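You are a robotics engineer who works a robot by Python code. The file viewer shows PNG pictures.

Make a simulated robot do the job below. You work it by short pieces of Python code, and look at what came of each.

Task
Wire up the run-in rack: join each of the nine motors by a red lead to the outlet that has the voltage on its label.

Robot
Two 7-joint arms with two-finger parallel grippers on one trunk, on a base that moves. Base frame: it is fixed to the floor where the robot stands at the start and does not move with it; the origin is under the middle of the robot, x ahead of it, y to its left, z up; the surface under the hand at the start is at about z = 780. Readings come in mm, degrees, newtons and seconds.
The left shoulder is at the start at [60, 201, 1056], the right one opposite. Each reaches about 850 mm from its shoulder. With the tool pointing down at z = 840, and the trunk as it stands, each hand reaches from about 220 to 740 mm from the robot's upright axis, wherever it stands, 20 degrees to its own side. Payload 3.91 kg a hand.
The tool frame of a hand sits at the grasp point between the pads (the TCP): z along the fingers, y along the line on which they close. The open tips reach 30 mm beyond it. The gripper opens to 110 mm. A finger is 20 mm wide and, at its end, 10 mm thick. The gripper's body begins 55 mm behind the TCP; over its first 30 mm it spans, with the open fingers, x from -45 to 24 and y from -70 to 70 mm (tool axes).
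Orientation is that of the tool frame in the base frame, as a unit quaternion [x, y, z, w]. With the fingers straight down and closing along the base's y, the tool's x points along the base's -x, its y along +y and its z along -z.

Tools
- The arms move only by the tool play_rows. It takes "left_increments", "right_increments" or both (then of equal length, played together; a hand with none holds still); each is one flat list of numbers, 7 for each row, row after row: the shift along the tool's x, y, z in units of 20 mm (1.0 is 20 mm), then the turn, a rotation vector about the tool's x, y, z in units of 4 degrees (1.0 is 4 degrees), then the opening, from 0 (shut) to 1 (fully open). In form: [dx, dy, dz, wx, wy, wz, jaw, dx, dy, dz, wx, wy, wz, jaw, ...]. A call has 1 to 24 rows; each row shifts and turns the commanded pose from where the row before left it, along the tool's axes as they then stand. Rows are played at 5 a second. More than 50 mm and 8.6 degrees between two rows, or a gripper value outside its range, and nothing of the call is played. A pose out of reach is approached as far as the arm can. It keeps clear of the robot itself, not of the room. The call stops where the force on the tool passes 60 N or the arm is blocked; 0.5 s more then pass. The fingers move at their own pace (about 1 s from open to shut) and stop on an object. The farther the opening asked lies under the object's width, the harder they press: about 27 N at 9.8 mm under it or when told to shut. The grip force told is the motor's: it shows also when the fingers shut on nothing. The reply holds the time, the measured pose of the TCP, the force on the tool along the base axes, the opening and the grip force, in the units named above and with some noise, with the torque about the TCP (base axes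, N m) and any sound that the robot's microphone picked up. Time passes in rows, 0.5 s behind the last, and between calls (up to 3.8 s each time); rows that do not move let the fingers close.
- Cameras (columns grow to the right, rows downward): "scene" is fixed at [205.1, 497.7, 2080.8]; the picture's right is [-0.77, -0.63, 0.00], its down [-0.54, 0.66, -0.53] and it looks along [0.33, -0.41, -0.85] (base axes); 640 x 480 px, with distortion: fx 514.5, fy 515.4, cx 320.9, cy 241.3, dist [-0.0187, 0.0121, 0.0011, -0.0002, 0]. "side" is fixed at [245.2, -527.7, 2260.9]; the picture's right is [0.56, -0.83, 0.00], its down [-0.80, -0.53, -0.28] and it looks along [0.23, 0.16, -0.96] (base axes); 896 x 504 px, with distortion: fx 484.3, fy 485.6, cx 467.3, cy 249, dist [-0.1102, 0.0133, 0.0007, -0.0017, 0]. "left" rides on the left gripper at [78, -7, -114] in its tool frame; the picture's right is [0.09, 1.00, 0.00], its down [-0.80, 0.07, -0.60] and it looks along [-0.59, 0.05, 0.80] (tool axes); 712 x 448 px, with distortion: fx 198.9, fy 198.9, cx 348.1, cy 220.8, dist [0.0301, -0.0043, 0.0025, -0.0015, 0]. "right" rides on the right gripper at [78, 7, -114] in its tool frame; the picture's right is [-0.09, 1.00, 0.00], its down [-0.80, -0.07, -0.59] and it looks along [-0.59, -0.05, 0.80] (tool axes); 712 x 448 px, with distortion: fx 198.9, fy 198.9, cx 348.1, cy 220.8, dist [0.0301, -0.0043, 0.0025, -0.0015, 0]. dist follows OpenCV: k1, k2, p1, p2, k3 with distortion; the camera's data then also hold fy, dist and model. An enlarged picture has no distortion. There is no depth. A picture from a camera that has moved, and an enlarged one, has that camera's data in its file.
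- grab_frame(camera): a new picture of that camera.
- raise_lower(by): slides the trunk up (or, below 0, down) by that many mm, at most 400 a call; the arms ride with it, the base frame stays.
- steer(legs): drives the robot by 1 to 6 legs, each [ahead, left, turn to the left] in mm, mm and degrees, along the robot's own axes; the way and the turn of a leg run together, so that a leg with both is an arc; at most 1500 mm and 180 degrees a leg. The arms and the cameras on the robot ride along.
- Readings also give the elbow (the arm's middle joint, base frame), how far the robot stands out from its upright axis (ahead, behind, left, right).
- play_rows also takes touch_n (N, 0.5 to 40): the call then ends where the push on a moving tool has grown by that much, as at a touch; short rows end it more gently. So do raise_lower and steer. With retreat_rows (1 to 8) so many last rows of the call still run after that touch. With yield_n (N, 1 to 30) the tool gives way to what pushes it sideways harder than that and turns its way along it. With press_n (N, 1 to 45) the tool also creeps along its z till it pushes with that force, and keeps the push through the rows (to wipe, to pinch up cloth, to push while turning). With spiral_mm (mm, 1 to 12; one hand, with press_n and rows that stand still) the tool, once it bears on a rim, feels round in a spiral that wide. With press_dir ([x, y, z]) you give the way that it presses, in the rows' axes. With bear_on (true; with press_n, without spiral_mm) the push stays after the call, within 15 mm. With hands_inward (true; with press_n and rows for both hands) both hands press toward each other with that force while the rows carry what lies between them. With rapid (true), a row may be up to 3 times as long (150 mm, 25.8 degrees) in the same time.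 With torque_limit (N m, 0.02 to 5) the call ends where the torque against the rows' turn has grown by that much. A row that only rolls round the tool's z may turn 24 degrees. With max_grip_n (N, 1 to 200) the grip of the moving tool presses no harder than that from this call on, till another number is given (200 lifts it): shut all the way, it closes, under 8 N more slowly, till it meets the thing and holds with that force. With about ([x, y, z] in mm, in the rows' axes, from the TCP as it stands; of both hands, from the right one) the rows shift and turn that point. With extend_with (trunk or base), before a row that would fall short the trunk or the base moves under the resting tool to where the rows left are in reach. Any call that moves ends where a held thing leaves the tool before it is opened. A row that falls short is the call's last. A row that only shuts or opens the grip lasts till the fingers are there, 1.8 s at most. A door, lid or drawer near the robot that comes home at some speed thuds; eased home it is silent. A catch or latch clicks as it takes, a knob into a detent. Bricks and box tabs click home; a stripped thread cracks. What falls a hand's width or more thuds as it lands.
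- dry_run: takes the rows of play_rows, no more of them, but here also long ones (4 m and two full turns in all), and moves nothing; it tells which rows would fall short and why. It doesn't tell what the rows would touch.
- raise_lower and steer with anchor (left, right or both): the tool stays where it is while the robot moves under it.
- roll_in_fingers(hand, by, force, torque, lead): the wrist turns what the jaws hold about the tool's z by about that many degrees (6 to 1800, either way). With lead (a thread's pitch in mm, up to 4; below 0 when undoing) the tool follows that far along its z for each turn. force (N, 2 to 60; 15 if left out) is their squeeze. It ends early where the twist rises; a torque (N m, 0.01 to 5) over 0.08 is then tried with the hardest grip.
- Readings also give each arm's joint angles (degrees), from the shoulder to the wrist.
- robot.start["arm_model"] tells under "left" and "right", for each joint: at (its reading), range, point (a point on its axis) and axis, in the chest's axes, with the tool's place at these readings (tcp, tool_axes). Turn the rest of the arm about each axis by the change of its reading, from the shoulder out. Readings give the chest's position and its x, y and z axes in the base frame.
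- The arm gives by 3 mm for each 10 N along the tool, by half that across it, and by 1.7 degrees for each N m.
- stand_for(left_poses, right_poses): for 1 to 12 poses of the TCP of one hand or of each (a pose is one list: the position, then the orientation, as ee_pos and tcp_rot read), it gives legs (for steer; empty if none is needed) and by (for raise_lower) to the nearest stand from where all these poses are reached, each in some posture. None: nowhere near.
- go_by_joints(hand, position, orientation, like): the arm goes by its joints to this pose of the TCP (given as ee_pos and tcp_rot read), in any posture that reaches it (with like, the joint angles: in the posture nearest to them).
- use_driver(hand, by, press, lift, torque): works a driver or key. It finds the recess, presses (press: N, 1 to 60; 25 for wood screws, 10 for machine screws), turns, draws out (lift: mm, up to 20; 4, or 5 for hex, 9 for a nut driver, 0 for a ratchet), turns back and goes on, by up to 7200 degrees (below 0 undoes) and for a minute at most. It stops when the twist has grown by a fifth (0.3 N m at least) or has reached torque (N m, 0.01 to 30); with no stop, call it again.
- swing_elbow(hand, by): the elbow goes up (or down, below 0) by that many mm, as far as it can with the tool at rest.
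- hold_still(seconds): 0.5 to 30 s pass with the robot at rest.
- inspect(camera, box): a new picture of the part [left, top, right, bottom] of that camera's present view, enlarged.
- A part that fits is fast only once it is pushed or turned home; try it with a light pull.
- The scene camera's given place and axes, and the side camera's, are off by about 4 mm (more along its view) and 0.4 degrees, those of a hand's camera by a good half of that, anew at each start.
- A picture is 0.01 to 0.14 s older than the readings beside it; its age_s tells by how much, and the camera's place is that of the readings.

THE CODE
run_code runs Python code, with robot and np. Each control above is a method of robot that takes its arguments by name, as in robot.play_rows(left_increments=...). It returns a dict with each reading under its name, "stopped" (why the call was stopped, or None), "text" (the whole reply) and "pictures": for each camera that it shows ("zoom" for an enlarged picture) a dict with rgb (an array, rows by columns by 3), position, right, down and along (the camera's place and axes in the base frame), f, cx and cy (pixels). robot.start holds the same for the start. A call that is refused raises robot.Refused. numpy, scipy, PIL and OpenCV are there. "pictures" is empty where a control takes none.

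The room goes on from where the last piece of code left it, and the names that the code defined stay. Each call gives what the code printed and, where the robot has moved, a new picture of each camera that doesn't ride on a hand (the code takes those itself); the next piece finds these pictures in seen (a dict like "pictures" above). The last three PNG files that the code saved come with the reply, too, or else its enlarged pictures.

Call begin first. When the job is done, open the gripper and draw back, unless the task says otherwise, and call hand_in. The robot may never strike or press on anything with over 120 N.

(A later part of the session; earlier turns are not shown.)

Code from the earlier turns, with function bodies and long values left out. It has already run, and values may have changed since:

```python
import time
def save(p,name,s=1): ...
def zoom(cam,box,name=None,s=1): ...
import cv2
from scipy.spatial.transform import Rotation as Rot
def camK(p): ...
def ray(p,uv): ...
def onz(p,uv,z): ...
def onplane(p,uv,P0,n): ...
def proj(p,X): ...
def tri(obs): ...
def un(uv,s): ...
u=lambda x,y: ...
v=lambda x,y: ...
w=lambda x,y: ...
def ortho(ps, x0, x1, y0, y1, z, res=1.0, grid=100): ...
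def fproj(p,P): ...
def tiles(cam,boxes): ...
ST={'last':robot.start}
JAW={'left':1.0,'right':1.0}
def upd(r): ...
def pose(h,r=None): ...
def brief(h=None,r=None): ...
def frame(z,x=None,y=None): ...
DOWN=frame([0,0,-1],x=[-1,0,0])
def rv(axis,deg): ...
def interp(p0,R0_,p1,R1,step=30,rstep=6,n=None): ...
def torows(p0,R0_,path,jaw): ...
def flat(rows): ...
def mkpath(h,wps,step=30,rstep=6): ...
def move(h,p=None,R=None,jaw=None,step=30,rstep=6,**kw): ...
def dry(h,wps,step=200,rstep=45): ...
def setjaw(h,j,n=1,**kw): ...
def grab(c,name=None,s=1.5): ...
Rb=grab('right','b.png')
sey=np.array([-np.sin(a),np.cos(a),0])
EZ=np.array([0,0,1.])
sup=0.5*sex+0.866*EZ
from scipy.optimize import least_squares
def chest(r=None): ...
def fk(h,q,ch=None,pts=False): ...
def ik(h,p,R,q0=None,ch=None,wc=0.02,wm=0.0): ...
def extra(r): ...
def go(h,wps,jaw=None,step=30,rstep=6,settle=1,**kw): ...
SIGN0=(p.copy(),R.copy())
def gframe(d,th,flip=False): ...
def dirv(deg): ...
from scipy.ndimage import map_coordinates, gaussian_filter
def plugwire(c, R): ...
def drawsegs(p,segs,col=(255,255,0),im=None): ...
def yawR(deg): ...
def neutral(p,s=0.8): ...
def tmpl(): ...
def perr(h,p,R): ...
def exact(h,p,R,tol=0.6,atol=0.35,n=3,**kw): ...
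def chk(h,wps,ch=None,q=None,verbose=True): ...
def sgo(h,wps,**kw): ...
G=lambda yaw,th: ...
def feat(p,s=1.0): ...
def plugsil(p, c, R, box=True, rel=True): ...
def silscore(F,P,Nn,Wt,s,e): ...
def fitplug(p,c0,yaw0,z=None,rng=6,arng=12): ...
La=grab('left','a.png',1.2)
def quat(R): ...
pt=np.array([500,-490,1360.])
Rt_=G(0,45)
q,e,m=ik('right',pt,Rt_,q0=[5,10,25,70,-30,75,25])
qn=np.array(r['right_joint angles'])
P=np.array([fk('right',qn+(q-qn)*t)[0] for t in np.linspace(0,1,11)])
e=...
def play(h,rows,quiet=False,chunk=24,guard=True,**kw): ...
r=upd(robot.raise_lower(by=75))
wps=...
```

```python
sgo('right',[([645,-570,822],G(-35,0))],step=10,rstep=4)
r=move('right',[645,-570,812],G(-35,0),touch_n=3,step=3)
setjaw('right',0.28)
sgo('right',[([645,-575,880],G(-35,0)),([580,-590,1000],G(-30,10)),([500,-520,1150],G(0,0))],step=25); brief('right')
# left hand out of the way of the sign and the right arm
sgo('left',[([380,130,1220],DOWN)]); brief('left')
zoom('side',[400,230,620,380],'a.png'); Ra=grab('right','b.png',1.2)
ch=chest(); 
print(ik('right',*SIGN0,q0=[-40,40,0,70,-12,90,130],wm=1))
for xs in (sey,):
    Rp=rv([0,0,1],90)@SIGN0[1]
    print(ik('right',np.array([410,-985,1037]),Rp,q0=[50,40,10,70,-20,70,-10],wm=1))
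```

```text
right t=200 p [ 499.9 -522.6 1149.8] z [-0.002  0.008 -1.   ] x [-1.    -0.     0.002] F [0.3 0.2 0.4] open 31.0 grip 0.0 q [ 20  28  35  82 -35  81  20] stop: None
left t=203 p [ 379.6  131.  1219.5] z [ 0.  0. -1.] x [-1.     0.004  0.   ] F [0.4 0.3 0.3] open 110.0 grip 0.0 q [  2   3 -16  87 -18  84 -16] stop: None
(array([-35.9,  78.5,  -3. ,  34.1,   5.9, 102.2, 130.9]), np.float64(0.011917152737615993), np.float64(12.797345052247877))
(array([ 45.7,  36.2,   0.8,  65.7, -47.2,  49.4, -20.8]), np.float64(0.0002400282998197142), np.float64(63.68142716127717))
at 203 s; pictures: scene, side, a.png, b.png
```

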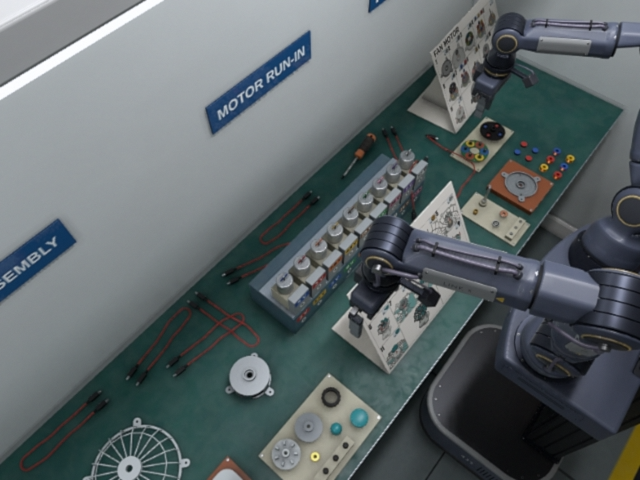

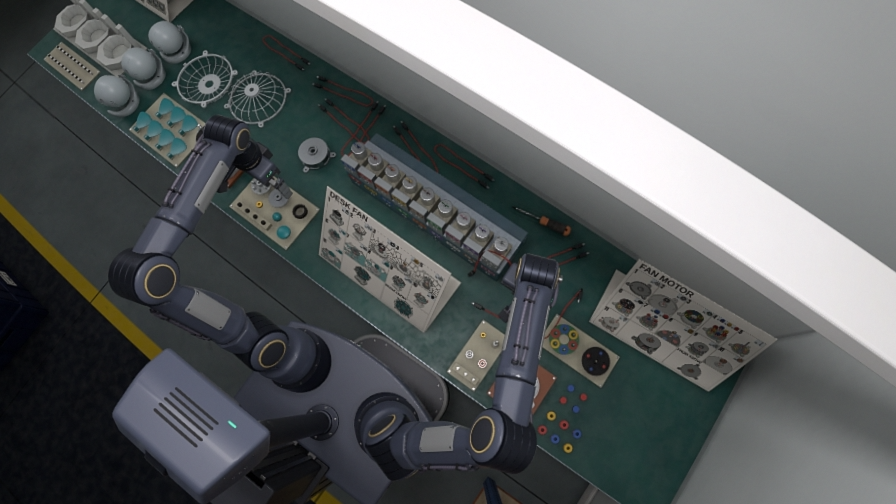

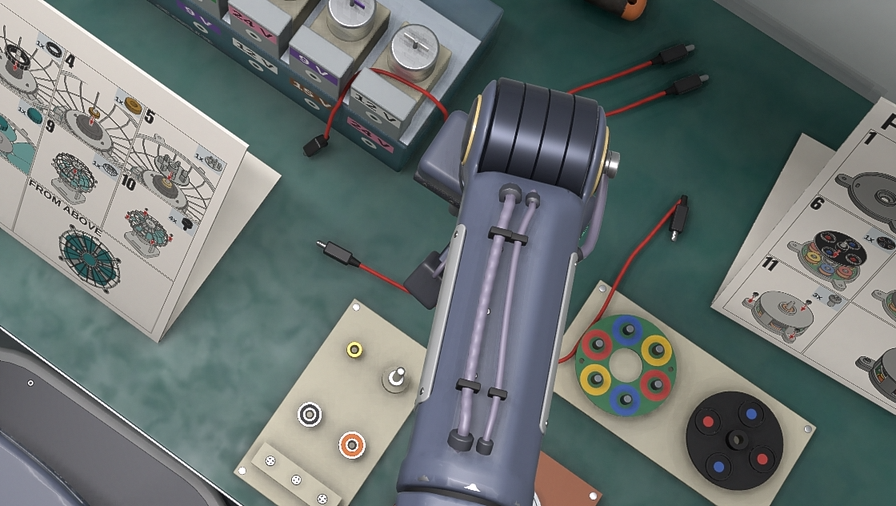

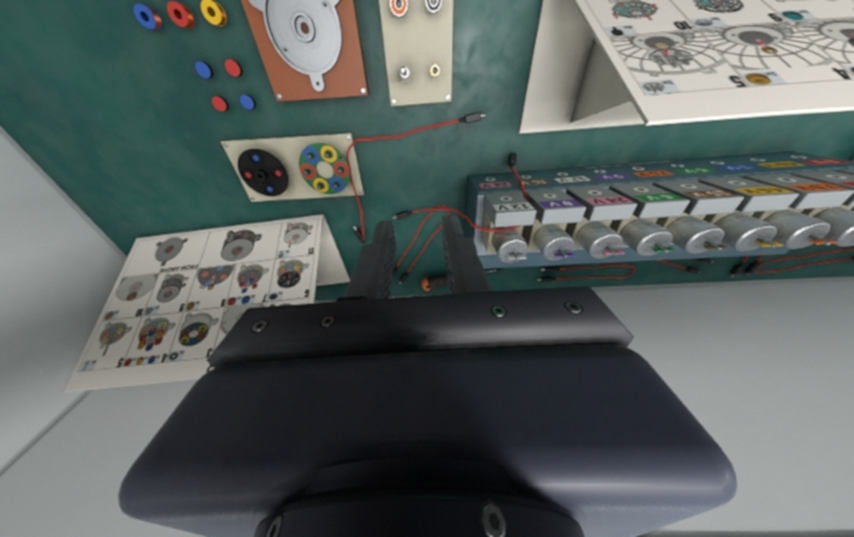

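```python
print([onz(Ra,un(uv,1.2),780) for uv in [(137,237),(323,215)]], onz(Rb,u(390,245),780))
print('shaft top',tri([(La,un((78,123),1.2)),(Ra,un((401,74),1.2))]))
sgo('right',[([450,-450,1200],DOWN)])
r=upd(robot.steer(legs=[[0,160,0]])); print(extra(r),r['robot x, y, heading'])
ps,Rs_=np.array([465.5,-121,1037.]),SIGN0[1]
wps=[([470,-220,1190],frame([0,0,-1],x=[-0.7,0.7,0])),(ps+sup*75,Rs_)]
chk('right',wps+[(ps,Rs_)]); print(dry('right',wps+[(ps,Rs_)]))
sgo('right',wps,jaw=0.45,settle=3); brief('right')
zs=zoom('right',[240,60,460,260],'a.png',1.0)
```

```text
[array([  639.3, -1160. ,   780. ]), array([ 624.3, -737.9,  780. ])] [  221.7 -1200.    780. ]
shaft top (array([ 406. , -534.2,  868.8]), array([1.5, 1.5]))
 [0.2, -115.0, -0.3]
margin 9 at 6/9 [-22.  61.   2.  47.  -5. 106. 121.] end [-24.  59.  -2.  65.  -2.  91. 119.]
every row is in reach
right t=211 p [ 499.5 -119.6 1101.8] z [-0.497  0.013 -0.867] x [ 0.032  0.999 -0.003] F [-0.1  1.2 -0.2] open 50.0 grip 0.0 q [-16  61  18  49 -16 106 127] stop: None
at 211 s; pictures: scene, side, a.png
```

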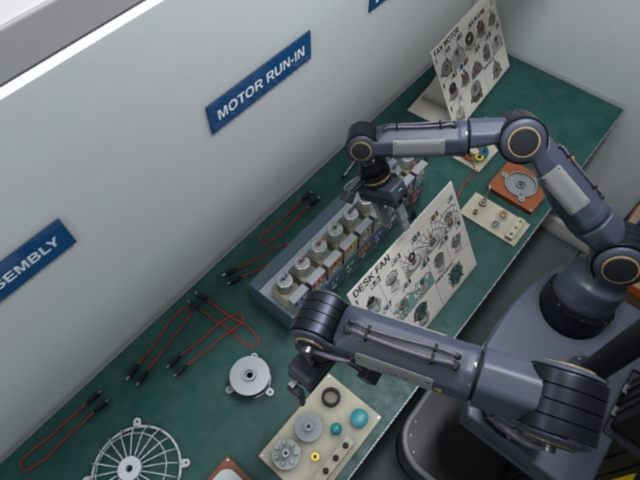

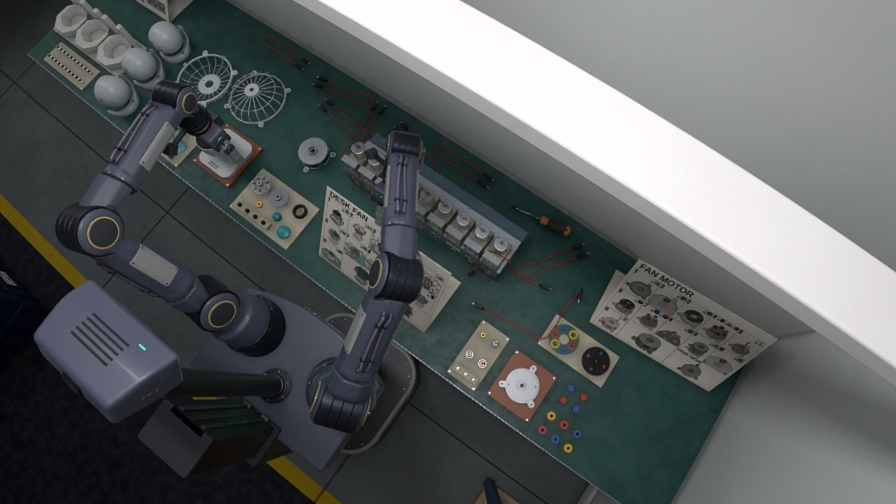

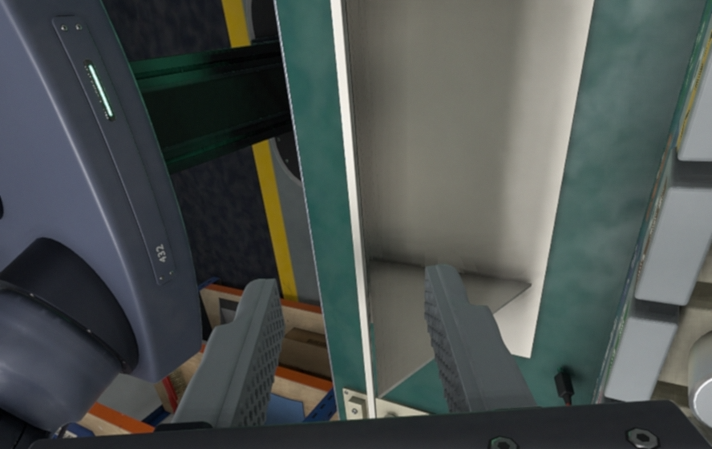

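```python
r=move('right',ps+sup*25,Rs_,touch_n=4,step=12); exact('right',ps+sup*25,Rs_,tol=1,n=1)
r=move('right',ps-sup*3,Rs_,touch_n=4,step=12); brief('right')
setjaw('right',0.12); setjaw('right',0.0); brief('right')
p,R=pose('right'); SIGN1=(p.copy(),R.copy())
r=move('right',p+[0,0,25],R,step=4,touch_n=10); brief('right')
wps=[(p+[-15,0,60],R),(p+[-25,-30,125],R)]
chk('right',wps)
sgo('right',wps,step=12); brief('right'); print(ST['last']['right_moment'])
grab('left','a.png',1.0);
```

```text
right t=216 p [ 462.5 -121.  1035.3] z [-0.496  0.018 -0.868] x [0.034 0.999 0.001] F [ 0.3 -0.4 -0.4] open 50.0 grip 0.0 q [-13  59  18  67 -17  91 130] stop: None
right t=218 p [ 462.7 -120.7 1035.1] z [-0.496  0.015 -0.868] x [ 0.033  0.999 -0.002] F [ 0.3 -0.1  0.2] open 2.7 grip 27.0 q [-13  59  18  67 -17  91 130] stop: None
right t=220 p [ 463.7 -120.2 1061.2] z [-0.493  0.018 -0.87 ] x [0.034 0.999 0.001] F [ 0.  -0.1 -4.1] open 2.7 grip 27.2 q [-14  57  18  66 -16  94 130] stop: None
margin 11 at 2/3 [-22.  45.   5.  67.  -5. 104. 124.] end [-22.  45.   5.  67.  -5. 104. 124.]
right t=222 p [ 437.5 -150.3 1159.4] z [-0.494  0.012 -0.87 ] x [ 0.033  0.999 -0.004] F [-0.1  0.2 -2.6] open 2.7 grip 27.3 q [-14  46  21  68 -13 104 131] stop: None
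[0.04, -0.14, 0.02]
at 222 s; pictures: scene, side, a.png
```

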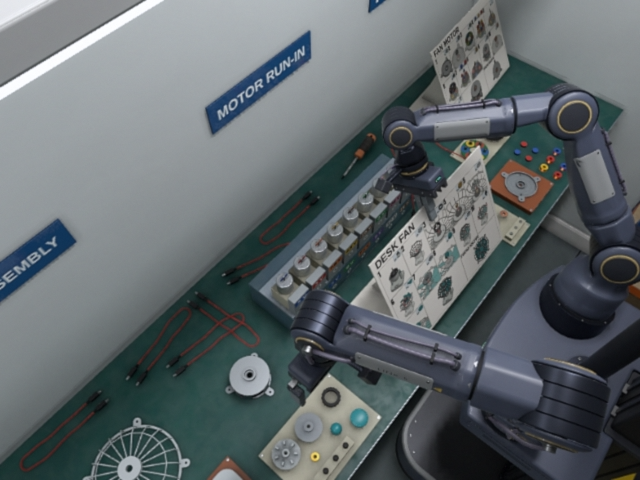

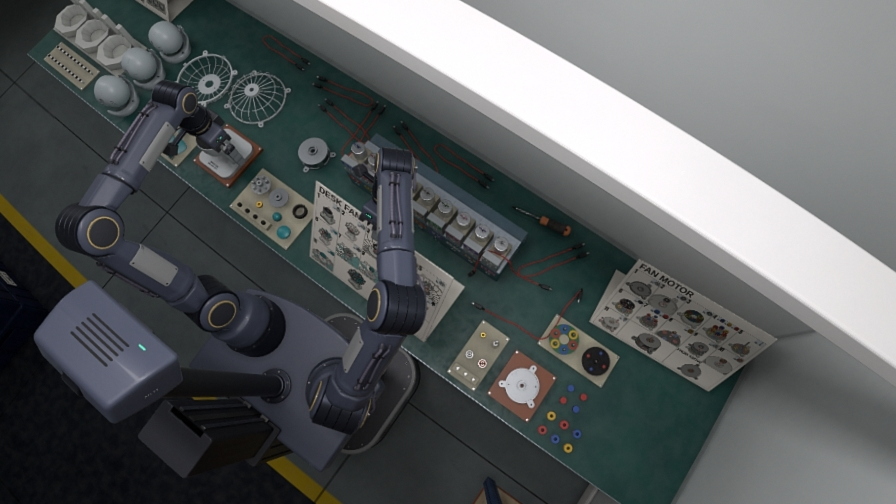

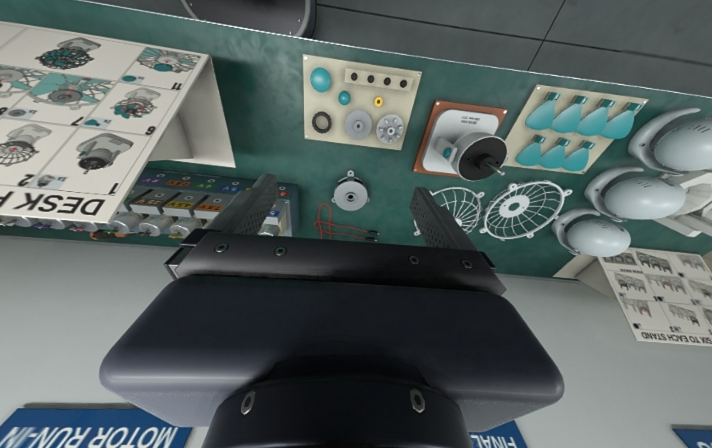

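```python
r=upd(robot.steer(legs=[[0,-160,0]])); print(extra(r),r['robot x, y, heading']); brief('right')
R=SIGN0[1]; Z=lambda a: rv([0,0,1],a)
wps=[([435,-600,1162],R),([425,-760,1162],Z(25)@R),([415,-880,1162],Z(65)@R),([395,-965,1162],Z(90)@R),([395,-965,1085],Z(90)@R)]
chk('right',wps)
sgo('right',wps,step=14,rstep=3,chunk=12); brief('right'); print(ST['last']['right_moment'],ST['last']['right_elbow'])
grab('right','a.png',1.2); zoom('scene',[440,0,640,200],'b.png',1.1); zoom('side',[560,330,780,500],'c.png',1);
```

```text
[-0.4, -274.3, -0.3]
right t=224 p [ 436.2 -306.8 1159.1] z [-0.494  0.01  -0.87 ] x [ 0.032  0.999 -0.007] F [-0.5  0.2 -2.4] open 2.7 grip 26.8 q [-14  46  21  67 -13 104 131] stop: None
margin 9 at 4/15 [ -4.  32. -17.  70. -14. 106.  84.] end [ 26.  31. -28.  71. -27.  46. -32.]
right t=240 p [ 397.8 -967.9 1084.1] z [-0.021 -0.497 -0.868] x [-0.999  0.033  0.006] F [ 0.2  0.5 -2. ] open 2.7 grip 27.1 q [ 54  29  17  70 -56  57 -18] stop: None
[0.17, 0.0, 0.0] [157.2, -702.0, 1375.6]
at 240 s; pictures: scene, side, a.png, b.png, c.png
```

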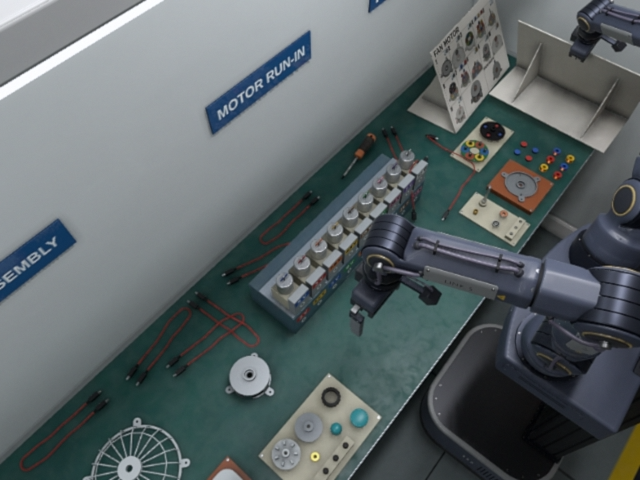

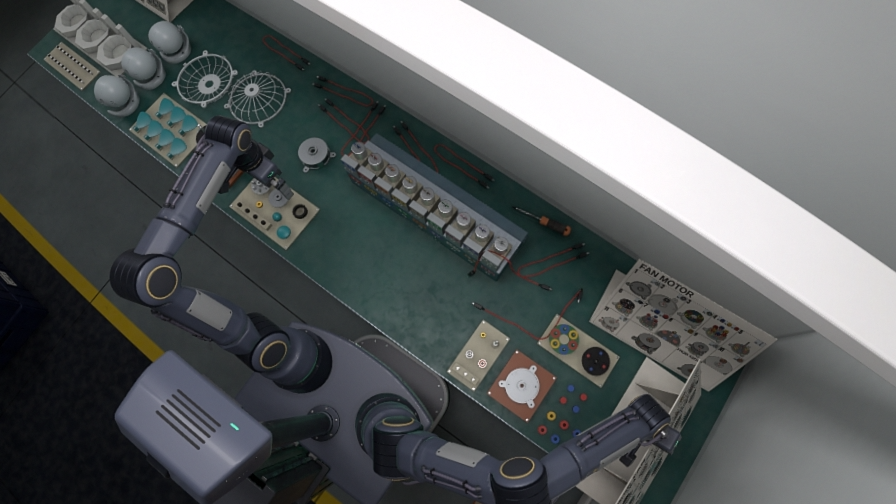

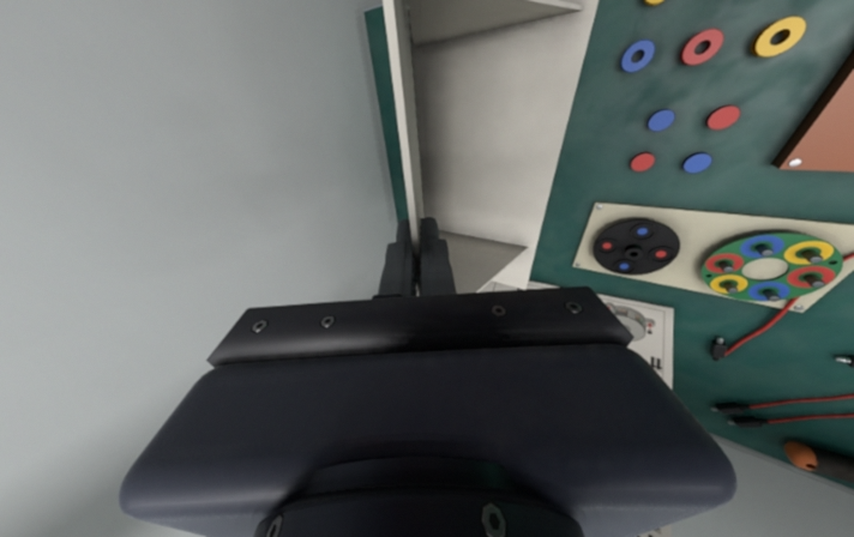

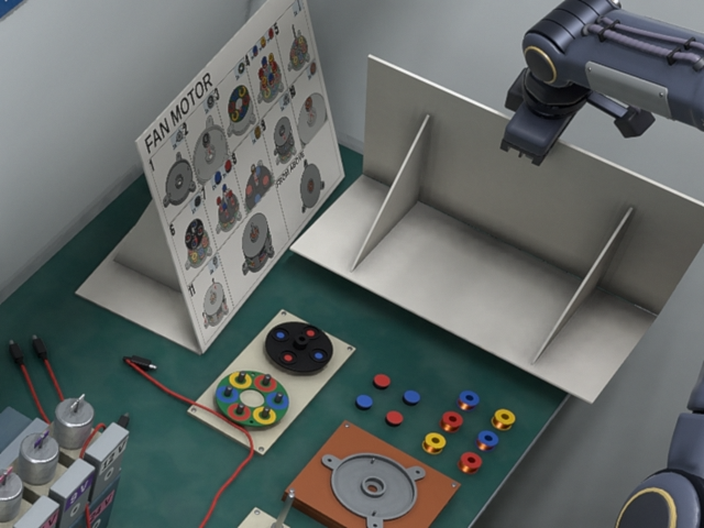

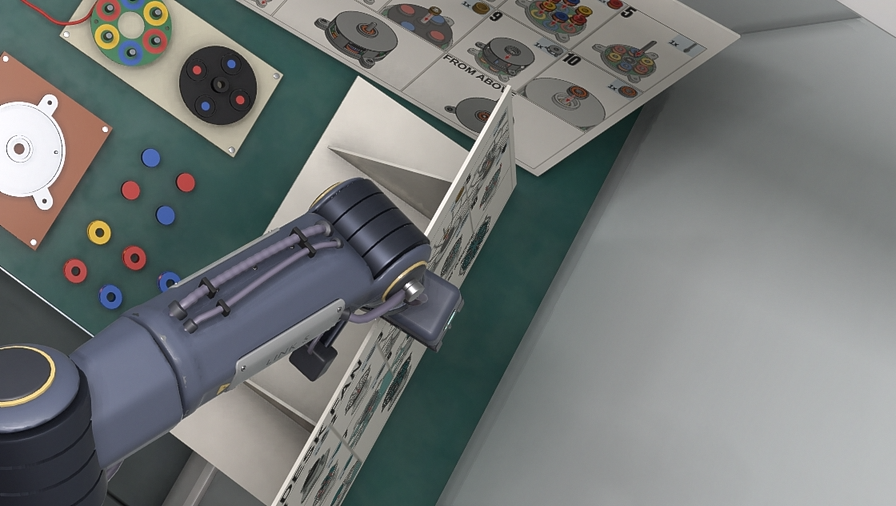

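```python
Rp=Z(90)@SIGN0[1]
r=move('right',[395,-968,1048],Rp,step=6,touch_n=3); brief('right')
if not r['stopped']:
    r=move('right',[395,-968,1028],Rp,step=1.2,touch_n=3); brief('right')
p,R=pose('right')
if p[2]<1042:
    PARK=(p.copy(),R.copy())
    setjaw('right',0.15); setjaw('right',0.45); brief('right')
    sgo('right',[(p-R[:,2]*80,R)],step=12); PARKIMG=zoom('right',[240,60,460,260],'a.png',1.0); PARKUP=pose('right')
    sgo('right',[([420,-750,1170],G(0,0)),([480,-480,1120],G(0,15))],chunk=12); brief('right')
zoom('scene',[440,0,640,200],'b.png',1.1);
```

```text
right t=242 p [ 393.3 -969.1 1048.4] z [-0.017 -0.498 -0.867] x [-0.999  0.032  0.002] F [ 0.5  0.5 -2.3] open 2.7 grip 27.3 q [ 54  32  15  73 -58  52 -14] stop: None
  > stopped in row 14 (right hand): the force on the tool changed by as much as was asked; the commanded pose now lies on the row's line, as far along as the tool got
right t=245 p [ 394.4 -967.4 1034.6] z [-0.016 -0.5   -0.866] x [-0.999  0.033 -0.001] F [-1.5 -0.7 -2.2] open 2.7 grip 26.8 q [ 54  33  14  74 -59  50 -12] stop: stopped in row 14 (right hand): the force on the tool changed by as much as was asked; the commanded pose now lies on the row's line, as far along as the tool got
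right t=247 p [ 394.6 -968.7 1034.3] z [-0.01  -0.495 -0.869] x [-0.999  0.031 -0.006] F [-0.2 -0.1  0.1] open 50.0 grip 0.0 q [ 54  33  14  74 -58  50 -13] stop: None
right t=254 p [ 479.7 -477.9 1116.9] z [ 0.254  0.    -0.967] x [-0.967  0.    -0.254] F [0.2 0.5 0. ] open 50.0 grip 0.0 q [ 18  20  34 103 -41  57  33] stop: None
at 254 s; pictures: scene, side, a.png, b.png
```

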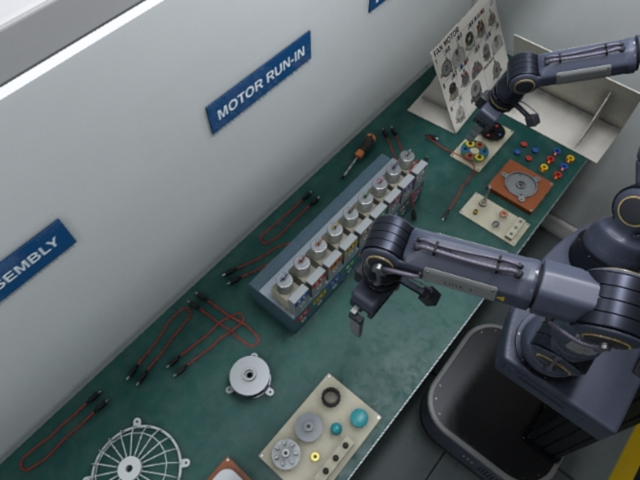

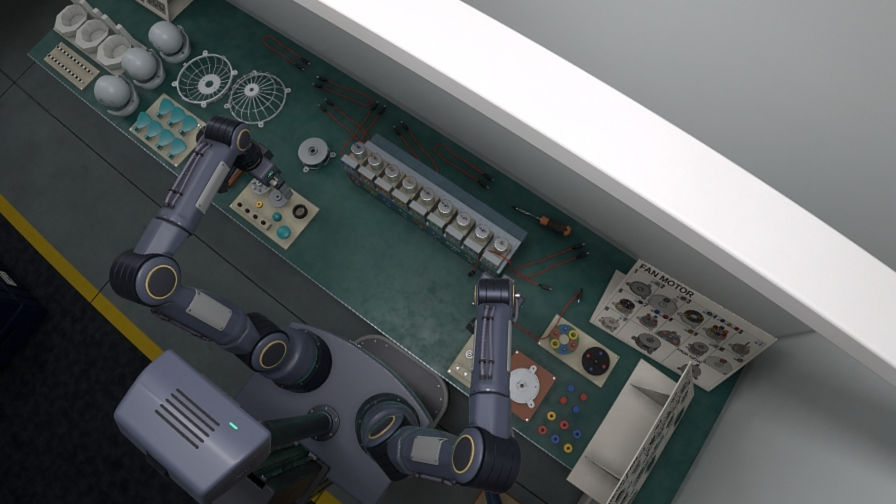

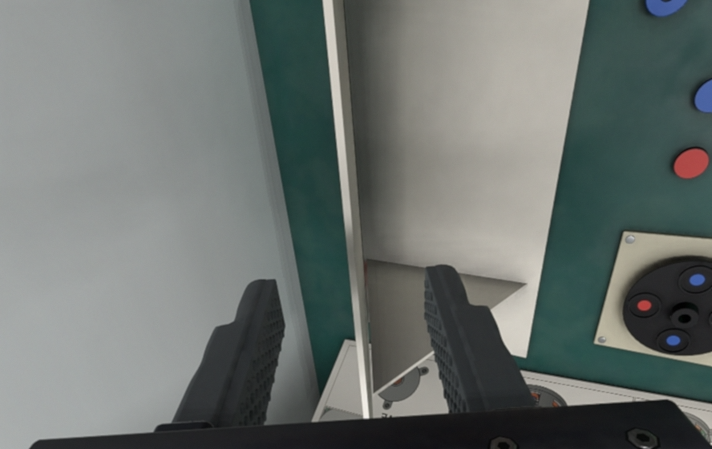

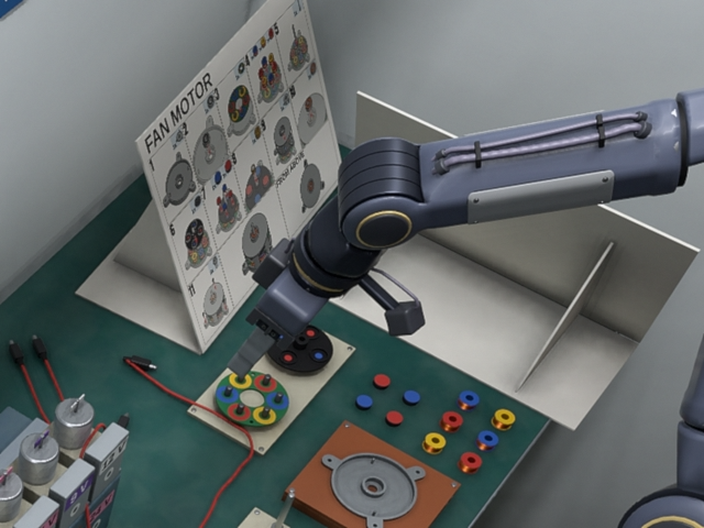

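```python
r=upd(robot.steer(legs=[[-40,135,0]])); print(extra(r),r['robot x, y, heading'])
r=upd(robot.raise_lower(by=-60)); brief()
sgo('left',[([430,100,1050],G(0,30)),([440,30,920],G(0,55))],jaw=1.0,settle=3,chunk=12)
sgo('right',[([430,-300,1020],G(0,40)),([440,-290,920],G(0,55))],jaw=1.0,settle=3,chunk=12); brief()
La=grab('left','a.png',1.5); Ra=grab('right','b.png',1.5)
zoom('right',[280,90,440,230],'c.png',1.3);
```

```text
[-37.3, -142.6, -0.5]
left t=257 p [ 341.   264.4 1161.5] z [ 0.002 -0.    -1.   ] x [-1.     0.006 -0.002] F [-0.3 -1.   0.8] open 110.0 grip 0.1 q [  2   3 -15  87 -18  84 -16] stop: None
right t=257 p [ 438.6 -343.1 1058.5] z [ 0.258 -0.004 -0.966] x [-0.966  0.003 -0.258] F [ 0.2 -0.8 -0.5] open 50.0 grip 0.0 q [ 17  20  33 103 -41  57  33] stop: None
left t=265 p [438.   30.5 918.1] z [ 0.816  0.002 -0.578] x [-0.578  0.001 -0.816] F [0.7 0.  0.4] open 110.0 grip 0.0 q [   5   40    8  134 -160   54  147] stop: None
right t=265 p [ 438.7 -290.1  917.8] z [ 0.819  0.002 -0.573] x [-0.573  0.001 -0.819] F [-0.4  0.1  1. ] open 109.9 grip 0.1 q [  12   45   22  133 -154   59  137] stop: None
at 265 s; pictures: scene, side, a.png, b.png, c.png
```

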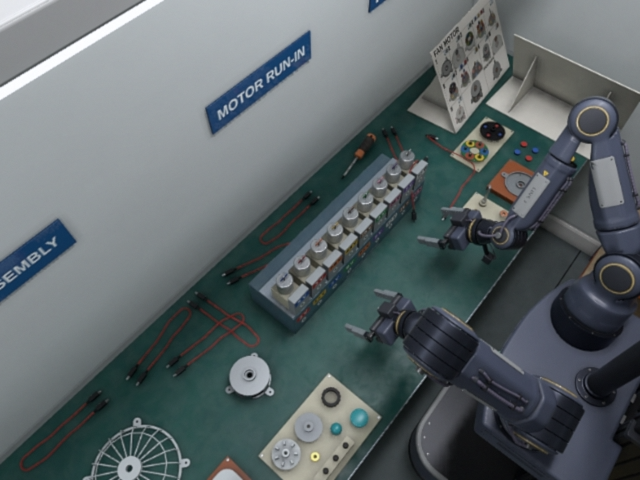

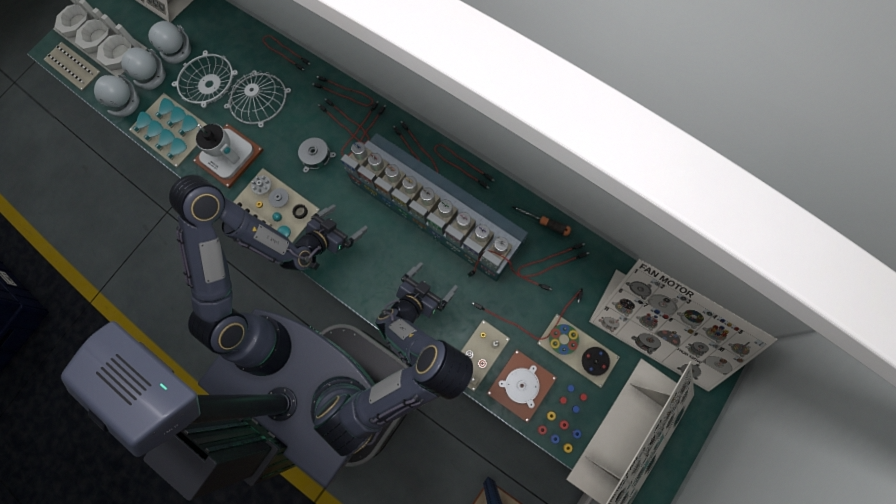

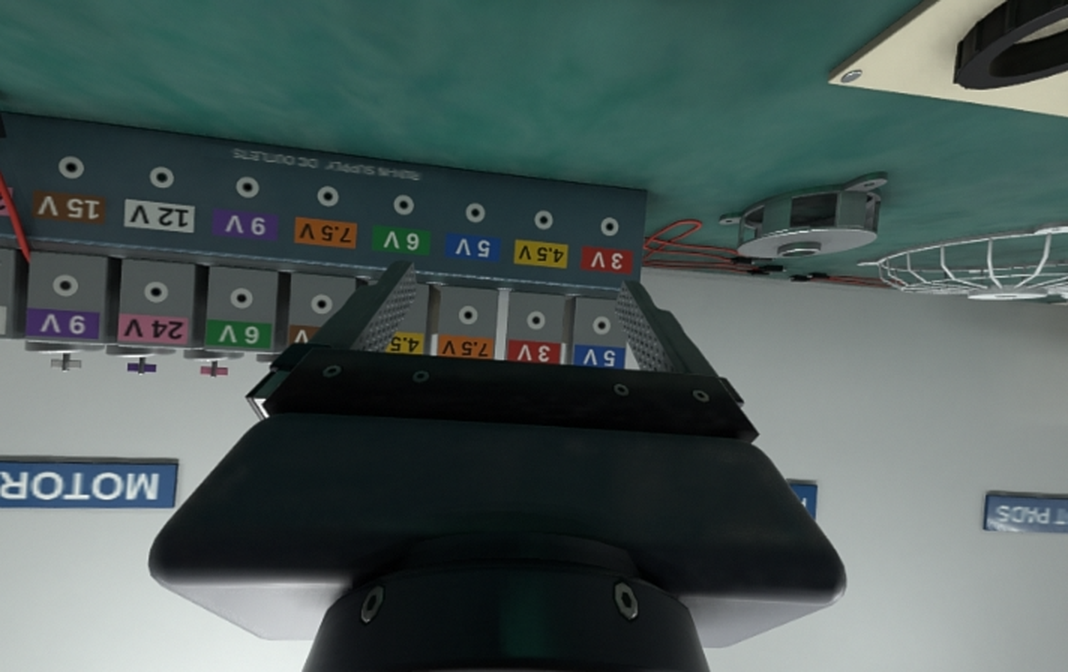

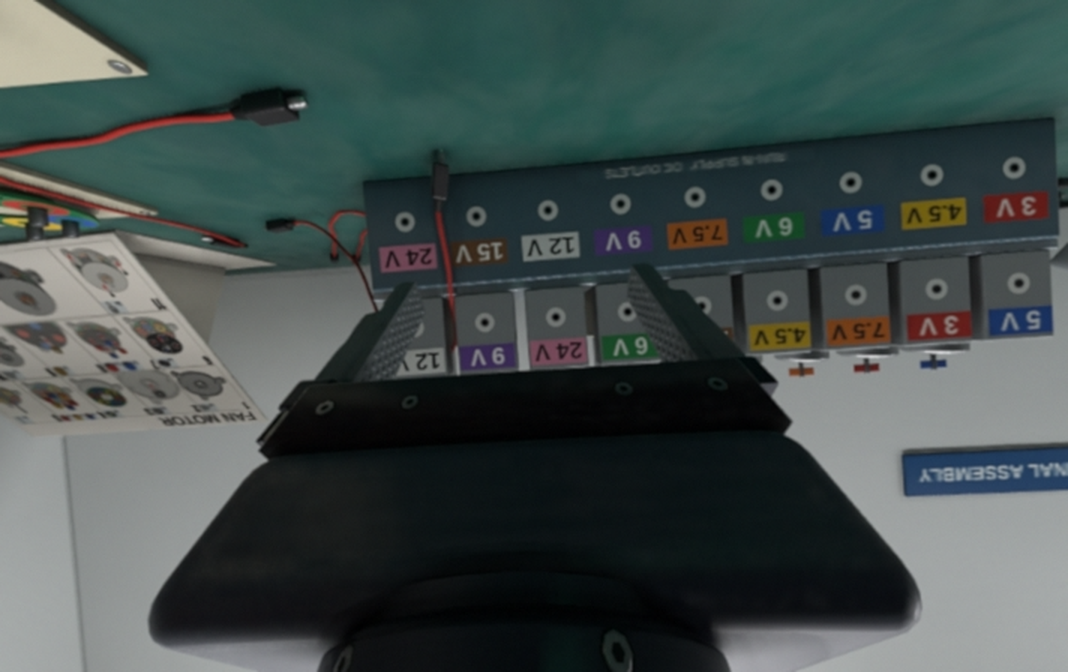

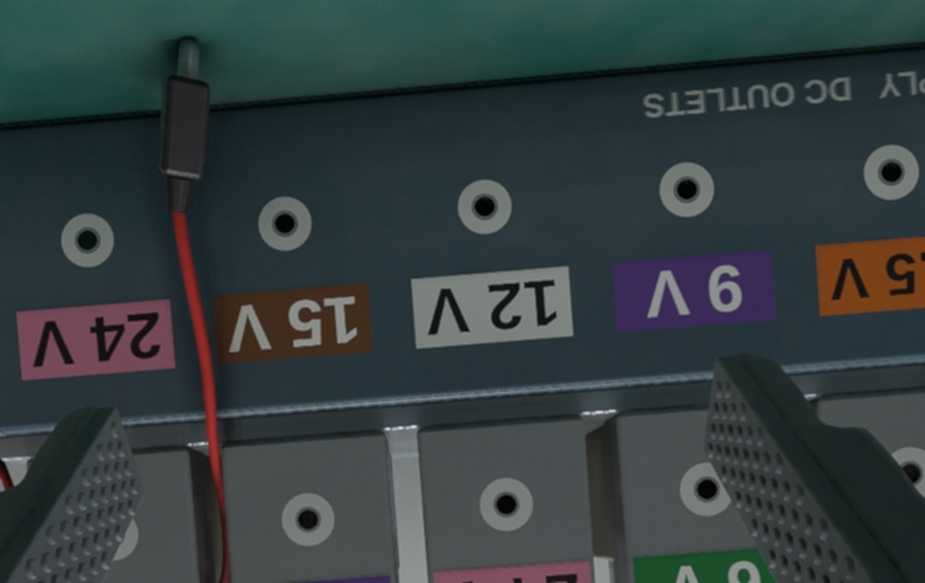

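```python
print(tri([(La,u(609,226)),(Ra,u(1014,167))]),tri([(La,u(71,167)),(Ra,u(476,216))]),tri([(La,u(601,325)),(Ra,u(1018,282))]),tri([(La,u(65,285)),(Ra,u(484,322))]))
a0=tri([(La,u(609,226)),(Ra,u(1014,167))])[0]; a7=tri([(La,u(71,167)),(Ra,u(476,216))])[0]; m0=tri([(La,u(601,325)),(Ra,u(1018,282))])[0]; m7=tri([(La,u(65,285)),(Ra,u(484,322))])[0]
SOCK={}
for i in range(9): SOCK['O%d'%i]=a0+(a7-a0)*i/7; SOCK['M%d'%i]=m0+(m7-m0)*i/7
REY=(a0-a7)*[1,1,0]; REY/=np.linalg.norm(REY); REX=np.cross(REY,EZ); print(REX*100)
def rect(p,c,e1,e2,h1,h2,res):
    a=np.arange(-h1,h1+1e-6,res); b=np.arange(-h2,h2+1e-6,res); A,B=np.meshgrid(a,b)
    uv=fproj(p,c+A.reshape(-1,1)*e1+B.reshape(-1,1)*e2).reshape(A.shape+(2,)).astype(np.float32)
    return cv2.remap(np.ascontiguousarray(p['rgb']),uv[...,0],uv[...,1],cv2.INTER_LINEAR)
def zoomat(h,full,X,half=55):
    uv=fproj(full,X)[0]; H,W=full['rgb'].shape[:2]; hy=half*H/W
    x=np.clip(uv[0],half,W-half); y=np.clip(uv[1],hy,H-hy)
    return zoom(h,[x-half,y-hy,x+half,y+hy])
def findring(p,X,rng=6,rr=8.5):
    res=0.15; h=rng+rr+3
    im=rect(p,X,-REY,-EZ,h,h,res).astype(np.float32).mean(2); im=np.log(im+10)
    k=np.arange(-(rr+2),rr+2+1e-6,res); r_=np.hypot(*np.meshgrid(k,k))
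    T=np.where(r_<rr,1.,0.); T[r_<3.6]=-0.3; T=gaussian_filter(T,2).astype(np.float32)
    cc=cv2.matchTemplate(im,T,cv2.TM_CCOEFF_NORMED); j,i=np.unravel_index(cc.argmax(),cc.shape)
    dy=-h+i*res+(rr+2); dz=-h+j*res+(rr+2); c=np.array([dy,dz])
    # refine on the outer edge
    g=gaussian_filter(im,1.5); pts=[]
    for a in np.radians(np.arange(0,360,10)):
        rs=np.arange(rr-2,rr+2,0.05); xy=(c+np.outer(rs,[np.cos(a),np.sin(a)])+h)/res
        v_=map_coordinates(g,[xy[:,1],xy[:,0]],order=3,mode='nearest',prefilter=False); d=-np.gradient(v_); pts.append(c+rs[d.argmax()]*np.array([np.cos(a),np.sin(a)]))
    pts=np.array(pts); s=least_squares(lambda x:np.hypot(*(pts-x[:2]).T)-x[2],[c[0],c[1],rr],loss='cauchy',f_scale=0.2)
    good=np.mean(np.abs(s.fun)<0.45)
    return X-REY*s.x[0]-EZ*s.x[1],s.x[2],cc.max(),good
OBS=[];VIEWS=[]
def survey(h):
    full=grab(h); p,R=pose(h); vi=len(VIEWS); VIEWS.append((h,p,R,full)); out=[]
    for k,X in SOCK.items():
        uv=fproj(full,X)[0]
        if not(15<uv[0]<697 and 15<uv[1]<433): continue
        if 95<uv[0]<620 and uv[1]>235: continue
        z_=zoomat(h,full,X); Y,rad,cc,good=findring(z_,X)
        if cc>0.6 and good>0.85:
            C,v_=ray(z_,fproj(z_,Y)[0]); OBS.append((vi,k,C,v_,rad)); out.append('%s(%.1f)'%(k,rad))
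    print(h,' '.join(out))
t0=time.time(); survey('left'); survey('right'); print(time.time()-t0)
fz=zoom('right',[240,60,712,260]); im=rect(Ra,(SOCK['O4']+SOCK['M4'])/2,-REY,-EZ,300,100,0.5); im2=rect(La,(SOCK['O4']+SOCK['M4'])/2,-REY,-EZ,300,100,0.5); save(np.r_[im,im2],'a.png')
```

```text
(array([577. , 112.5, 822.5]), array([0.7, 0.7])) (array([ 571.8, -330.9,  819.4]), array([0.3, 0.3])) (array([576.6, 111.9, 915.6]), array([0.3, 0.3])) (array([ 571.4, -331.4,  914.6]), array([0.9, 0.9]))
[100.   -1.2   0. ]
left O0(8.2) M0(8.2) O1(8.3) M1(8.3) O2(8.3) M2(8.3) O3(8.4) O4(8.4) M4(8.4) O5(8.5) M5(8.4) O6(8.5) M6(8.5) O7(8.6) M7(8.5)
right O0(8.3) M0(8.3) O1(8.4) M1(8.3) O2(8.4) M2(8.4) O3(8.5) M3(8.4) O4(8.5) O5(8.6) O6(8.6) M6(8.5) O7(8.6) M7(8.6) O8(8.7)
25.234623670578003
at 265 s; pictures: a.png
```

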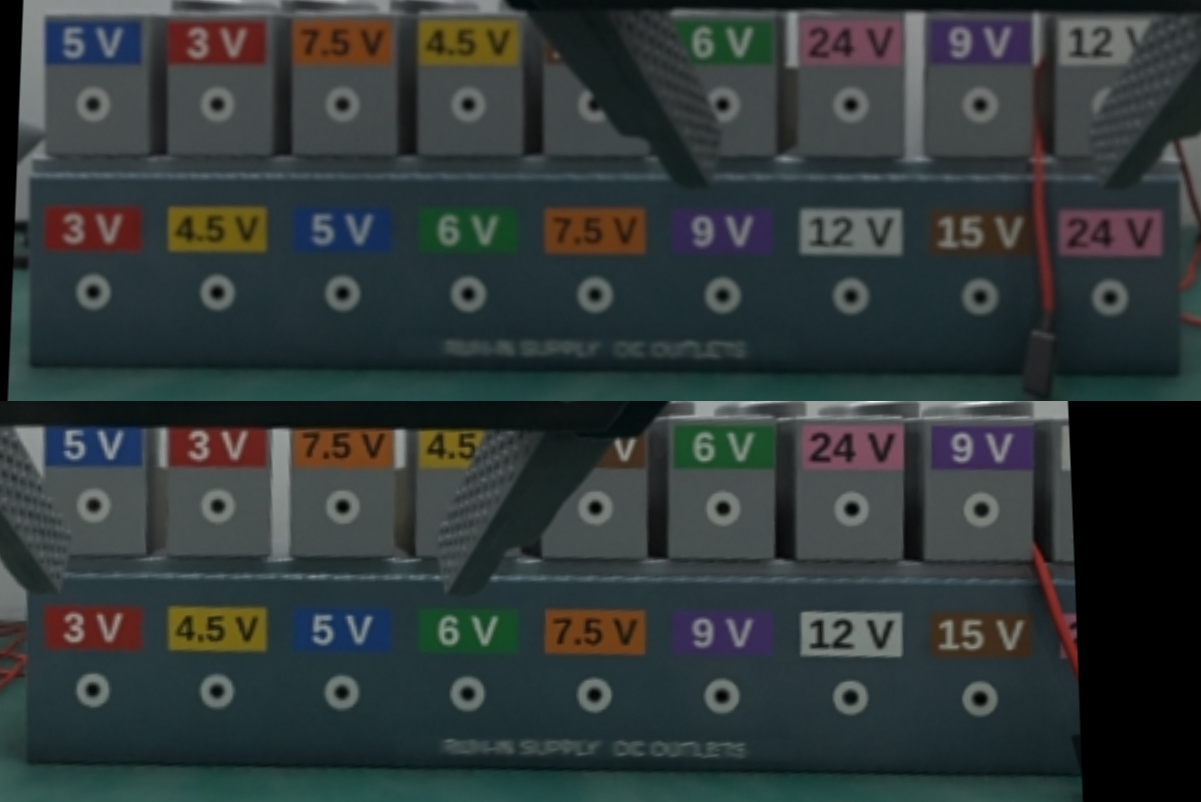

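```python
sgo('left',[([440,60,1000],G(0,25)),([420,200,1080],G(0,5))],chunk=12)
for p_,R_ in [([490,-250,860],G(0,30)),([490,-200,960],G(0,30)),([470,-280,940],G(30,40)),([470,-170,920],G(-25,40)),([460,-220,930],G(0,40)@rv([0,0,1],-50)),([460,-250,930],G(0,40)@rv([0,0,1],40))]:
    try:
        sgo('right',[(p_,R_)],settle=6); brief('right'); survey('right')
    except RuntimeError as e: print(str(e)[:200])
```

```text
right t=270 p [ 487.9 -249.1  860.8] z [ 0.5    0.001 -0.866] x [-0.866 -0.002 -0.5  ] F [0.7 0.  0.9] open 109.9 grip 0.0 q [   0   51   15  109 -107   33  101] stop: None
right O1(8.4) O2(8.4) M2(8.3) O3(8.5) O5(8.6) O6(8.6)
right t=272 p [ 489.1 -202.5  960.4] z [ 0.5    0.001 -0.866] x [-0.866 -0.002 -0.5  ] F [-1.7 -0.5  0.1] open 109.9 grip 0.1 q [ -7  42  21 105 -80  41  82] stop: None
right O0(8.3) M0(8.2) O1(8.3) M1(8.3) O2(8.4) M2(8.3) O3(8.4) O4(8.5) M4(8.4) O5(8.6) M5(8.5) O6(8.6) M6(8.5) O7(8.7) O8(8.7) M8(8.7)
right t=275 p [ 471.6 -278.9  940.3] z [ 0.556  0.321 -0.766] x [-0.665 -0.381 -0.642] F [ 0.3  0.3 -0.8] open 109.9 grip 0.1 q [  16   34   21  118 -116    9   76] stop: None
right O0(8.5) M0(8.4) O1(8.5) O2(8.5) O3(8.5) O4(8.6) M4(8.5) O5(8.6) M5(8.5) O6(8.6) M6(8.5) O7(8.6) O8(8.7) M8(8.6)
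right t=278 p [ 469.7 -169.   920.9] z [ 0.579 -0.277 -0.767] x [-0.695  0.323 -0.642] F [-0.4  0.8 -0.3] open 109.9 grip 0.0 q [  -9   58   32  104 -101   71  124] stop: None
right O1(8.4) O2(8.4) M2(8.4) O3(8.5) M3(8.4) O4(8.6) M4(8.5) O5(8.6) M5(8.6) O6(8.7) O7(8.8)
right t=282 p [ 459.8 -220.1  927.6] z [ 0.645  0.002 -0.764] x [-0.492 -0.764 -0.417] F [ 0.2 -0.2  0.2] open 109.9 grip 0.0 q [   0   44   26  119 -116   46   63] stop: None
right O3(8.5) O4(8.5) O5(8.6) M5(8.5) O6(8.6) O7(8.7) M7(8.6) O8(8.7) M8(8.6)
right t=286 p [ 460.9 -251.7  930.6] z [ 0.641  0.002 -0.767] x [-0.588  0.644 -0.489] F [0.1 0.1 0.5] open 109.9 grip 0.1 q [  18   47   41  121 -118   52  144] stop: None
right O3(8.5) M3(8.4) O4(8.5) M4(8.5) O5(8.6) O6(8.7) M6(8.6) O7(8.7) O8(8.8)
at 286 s; pictures: scene, side, 378_zoom.png, 379_zoom.png, 380_zoom.png
```

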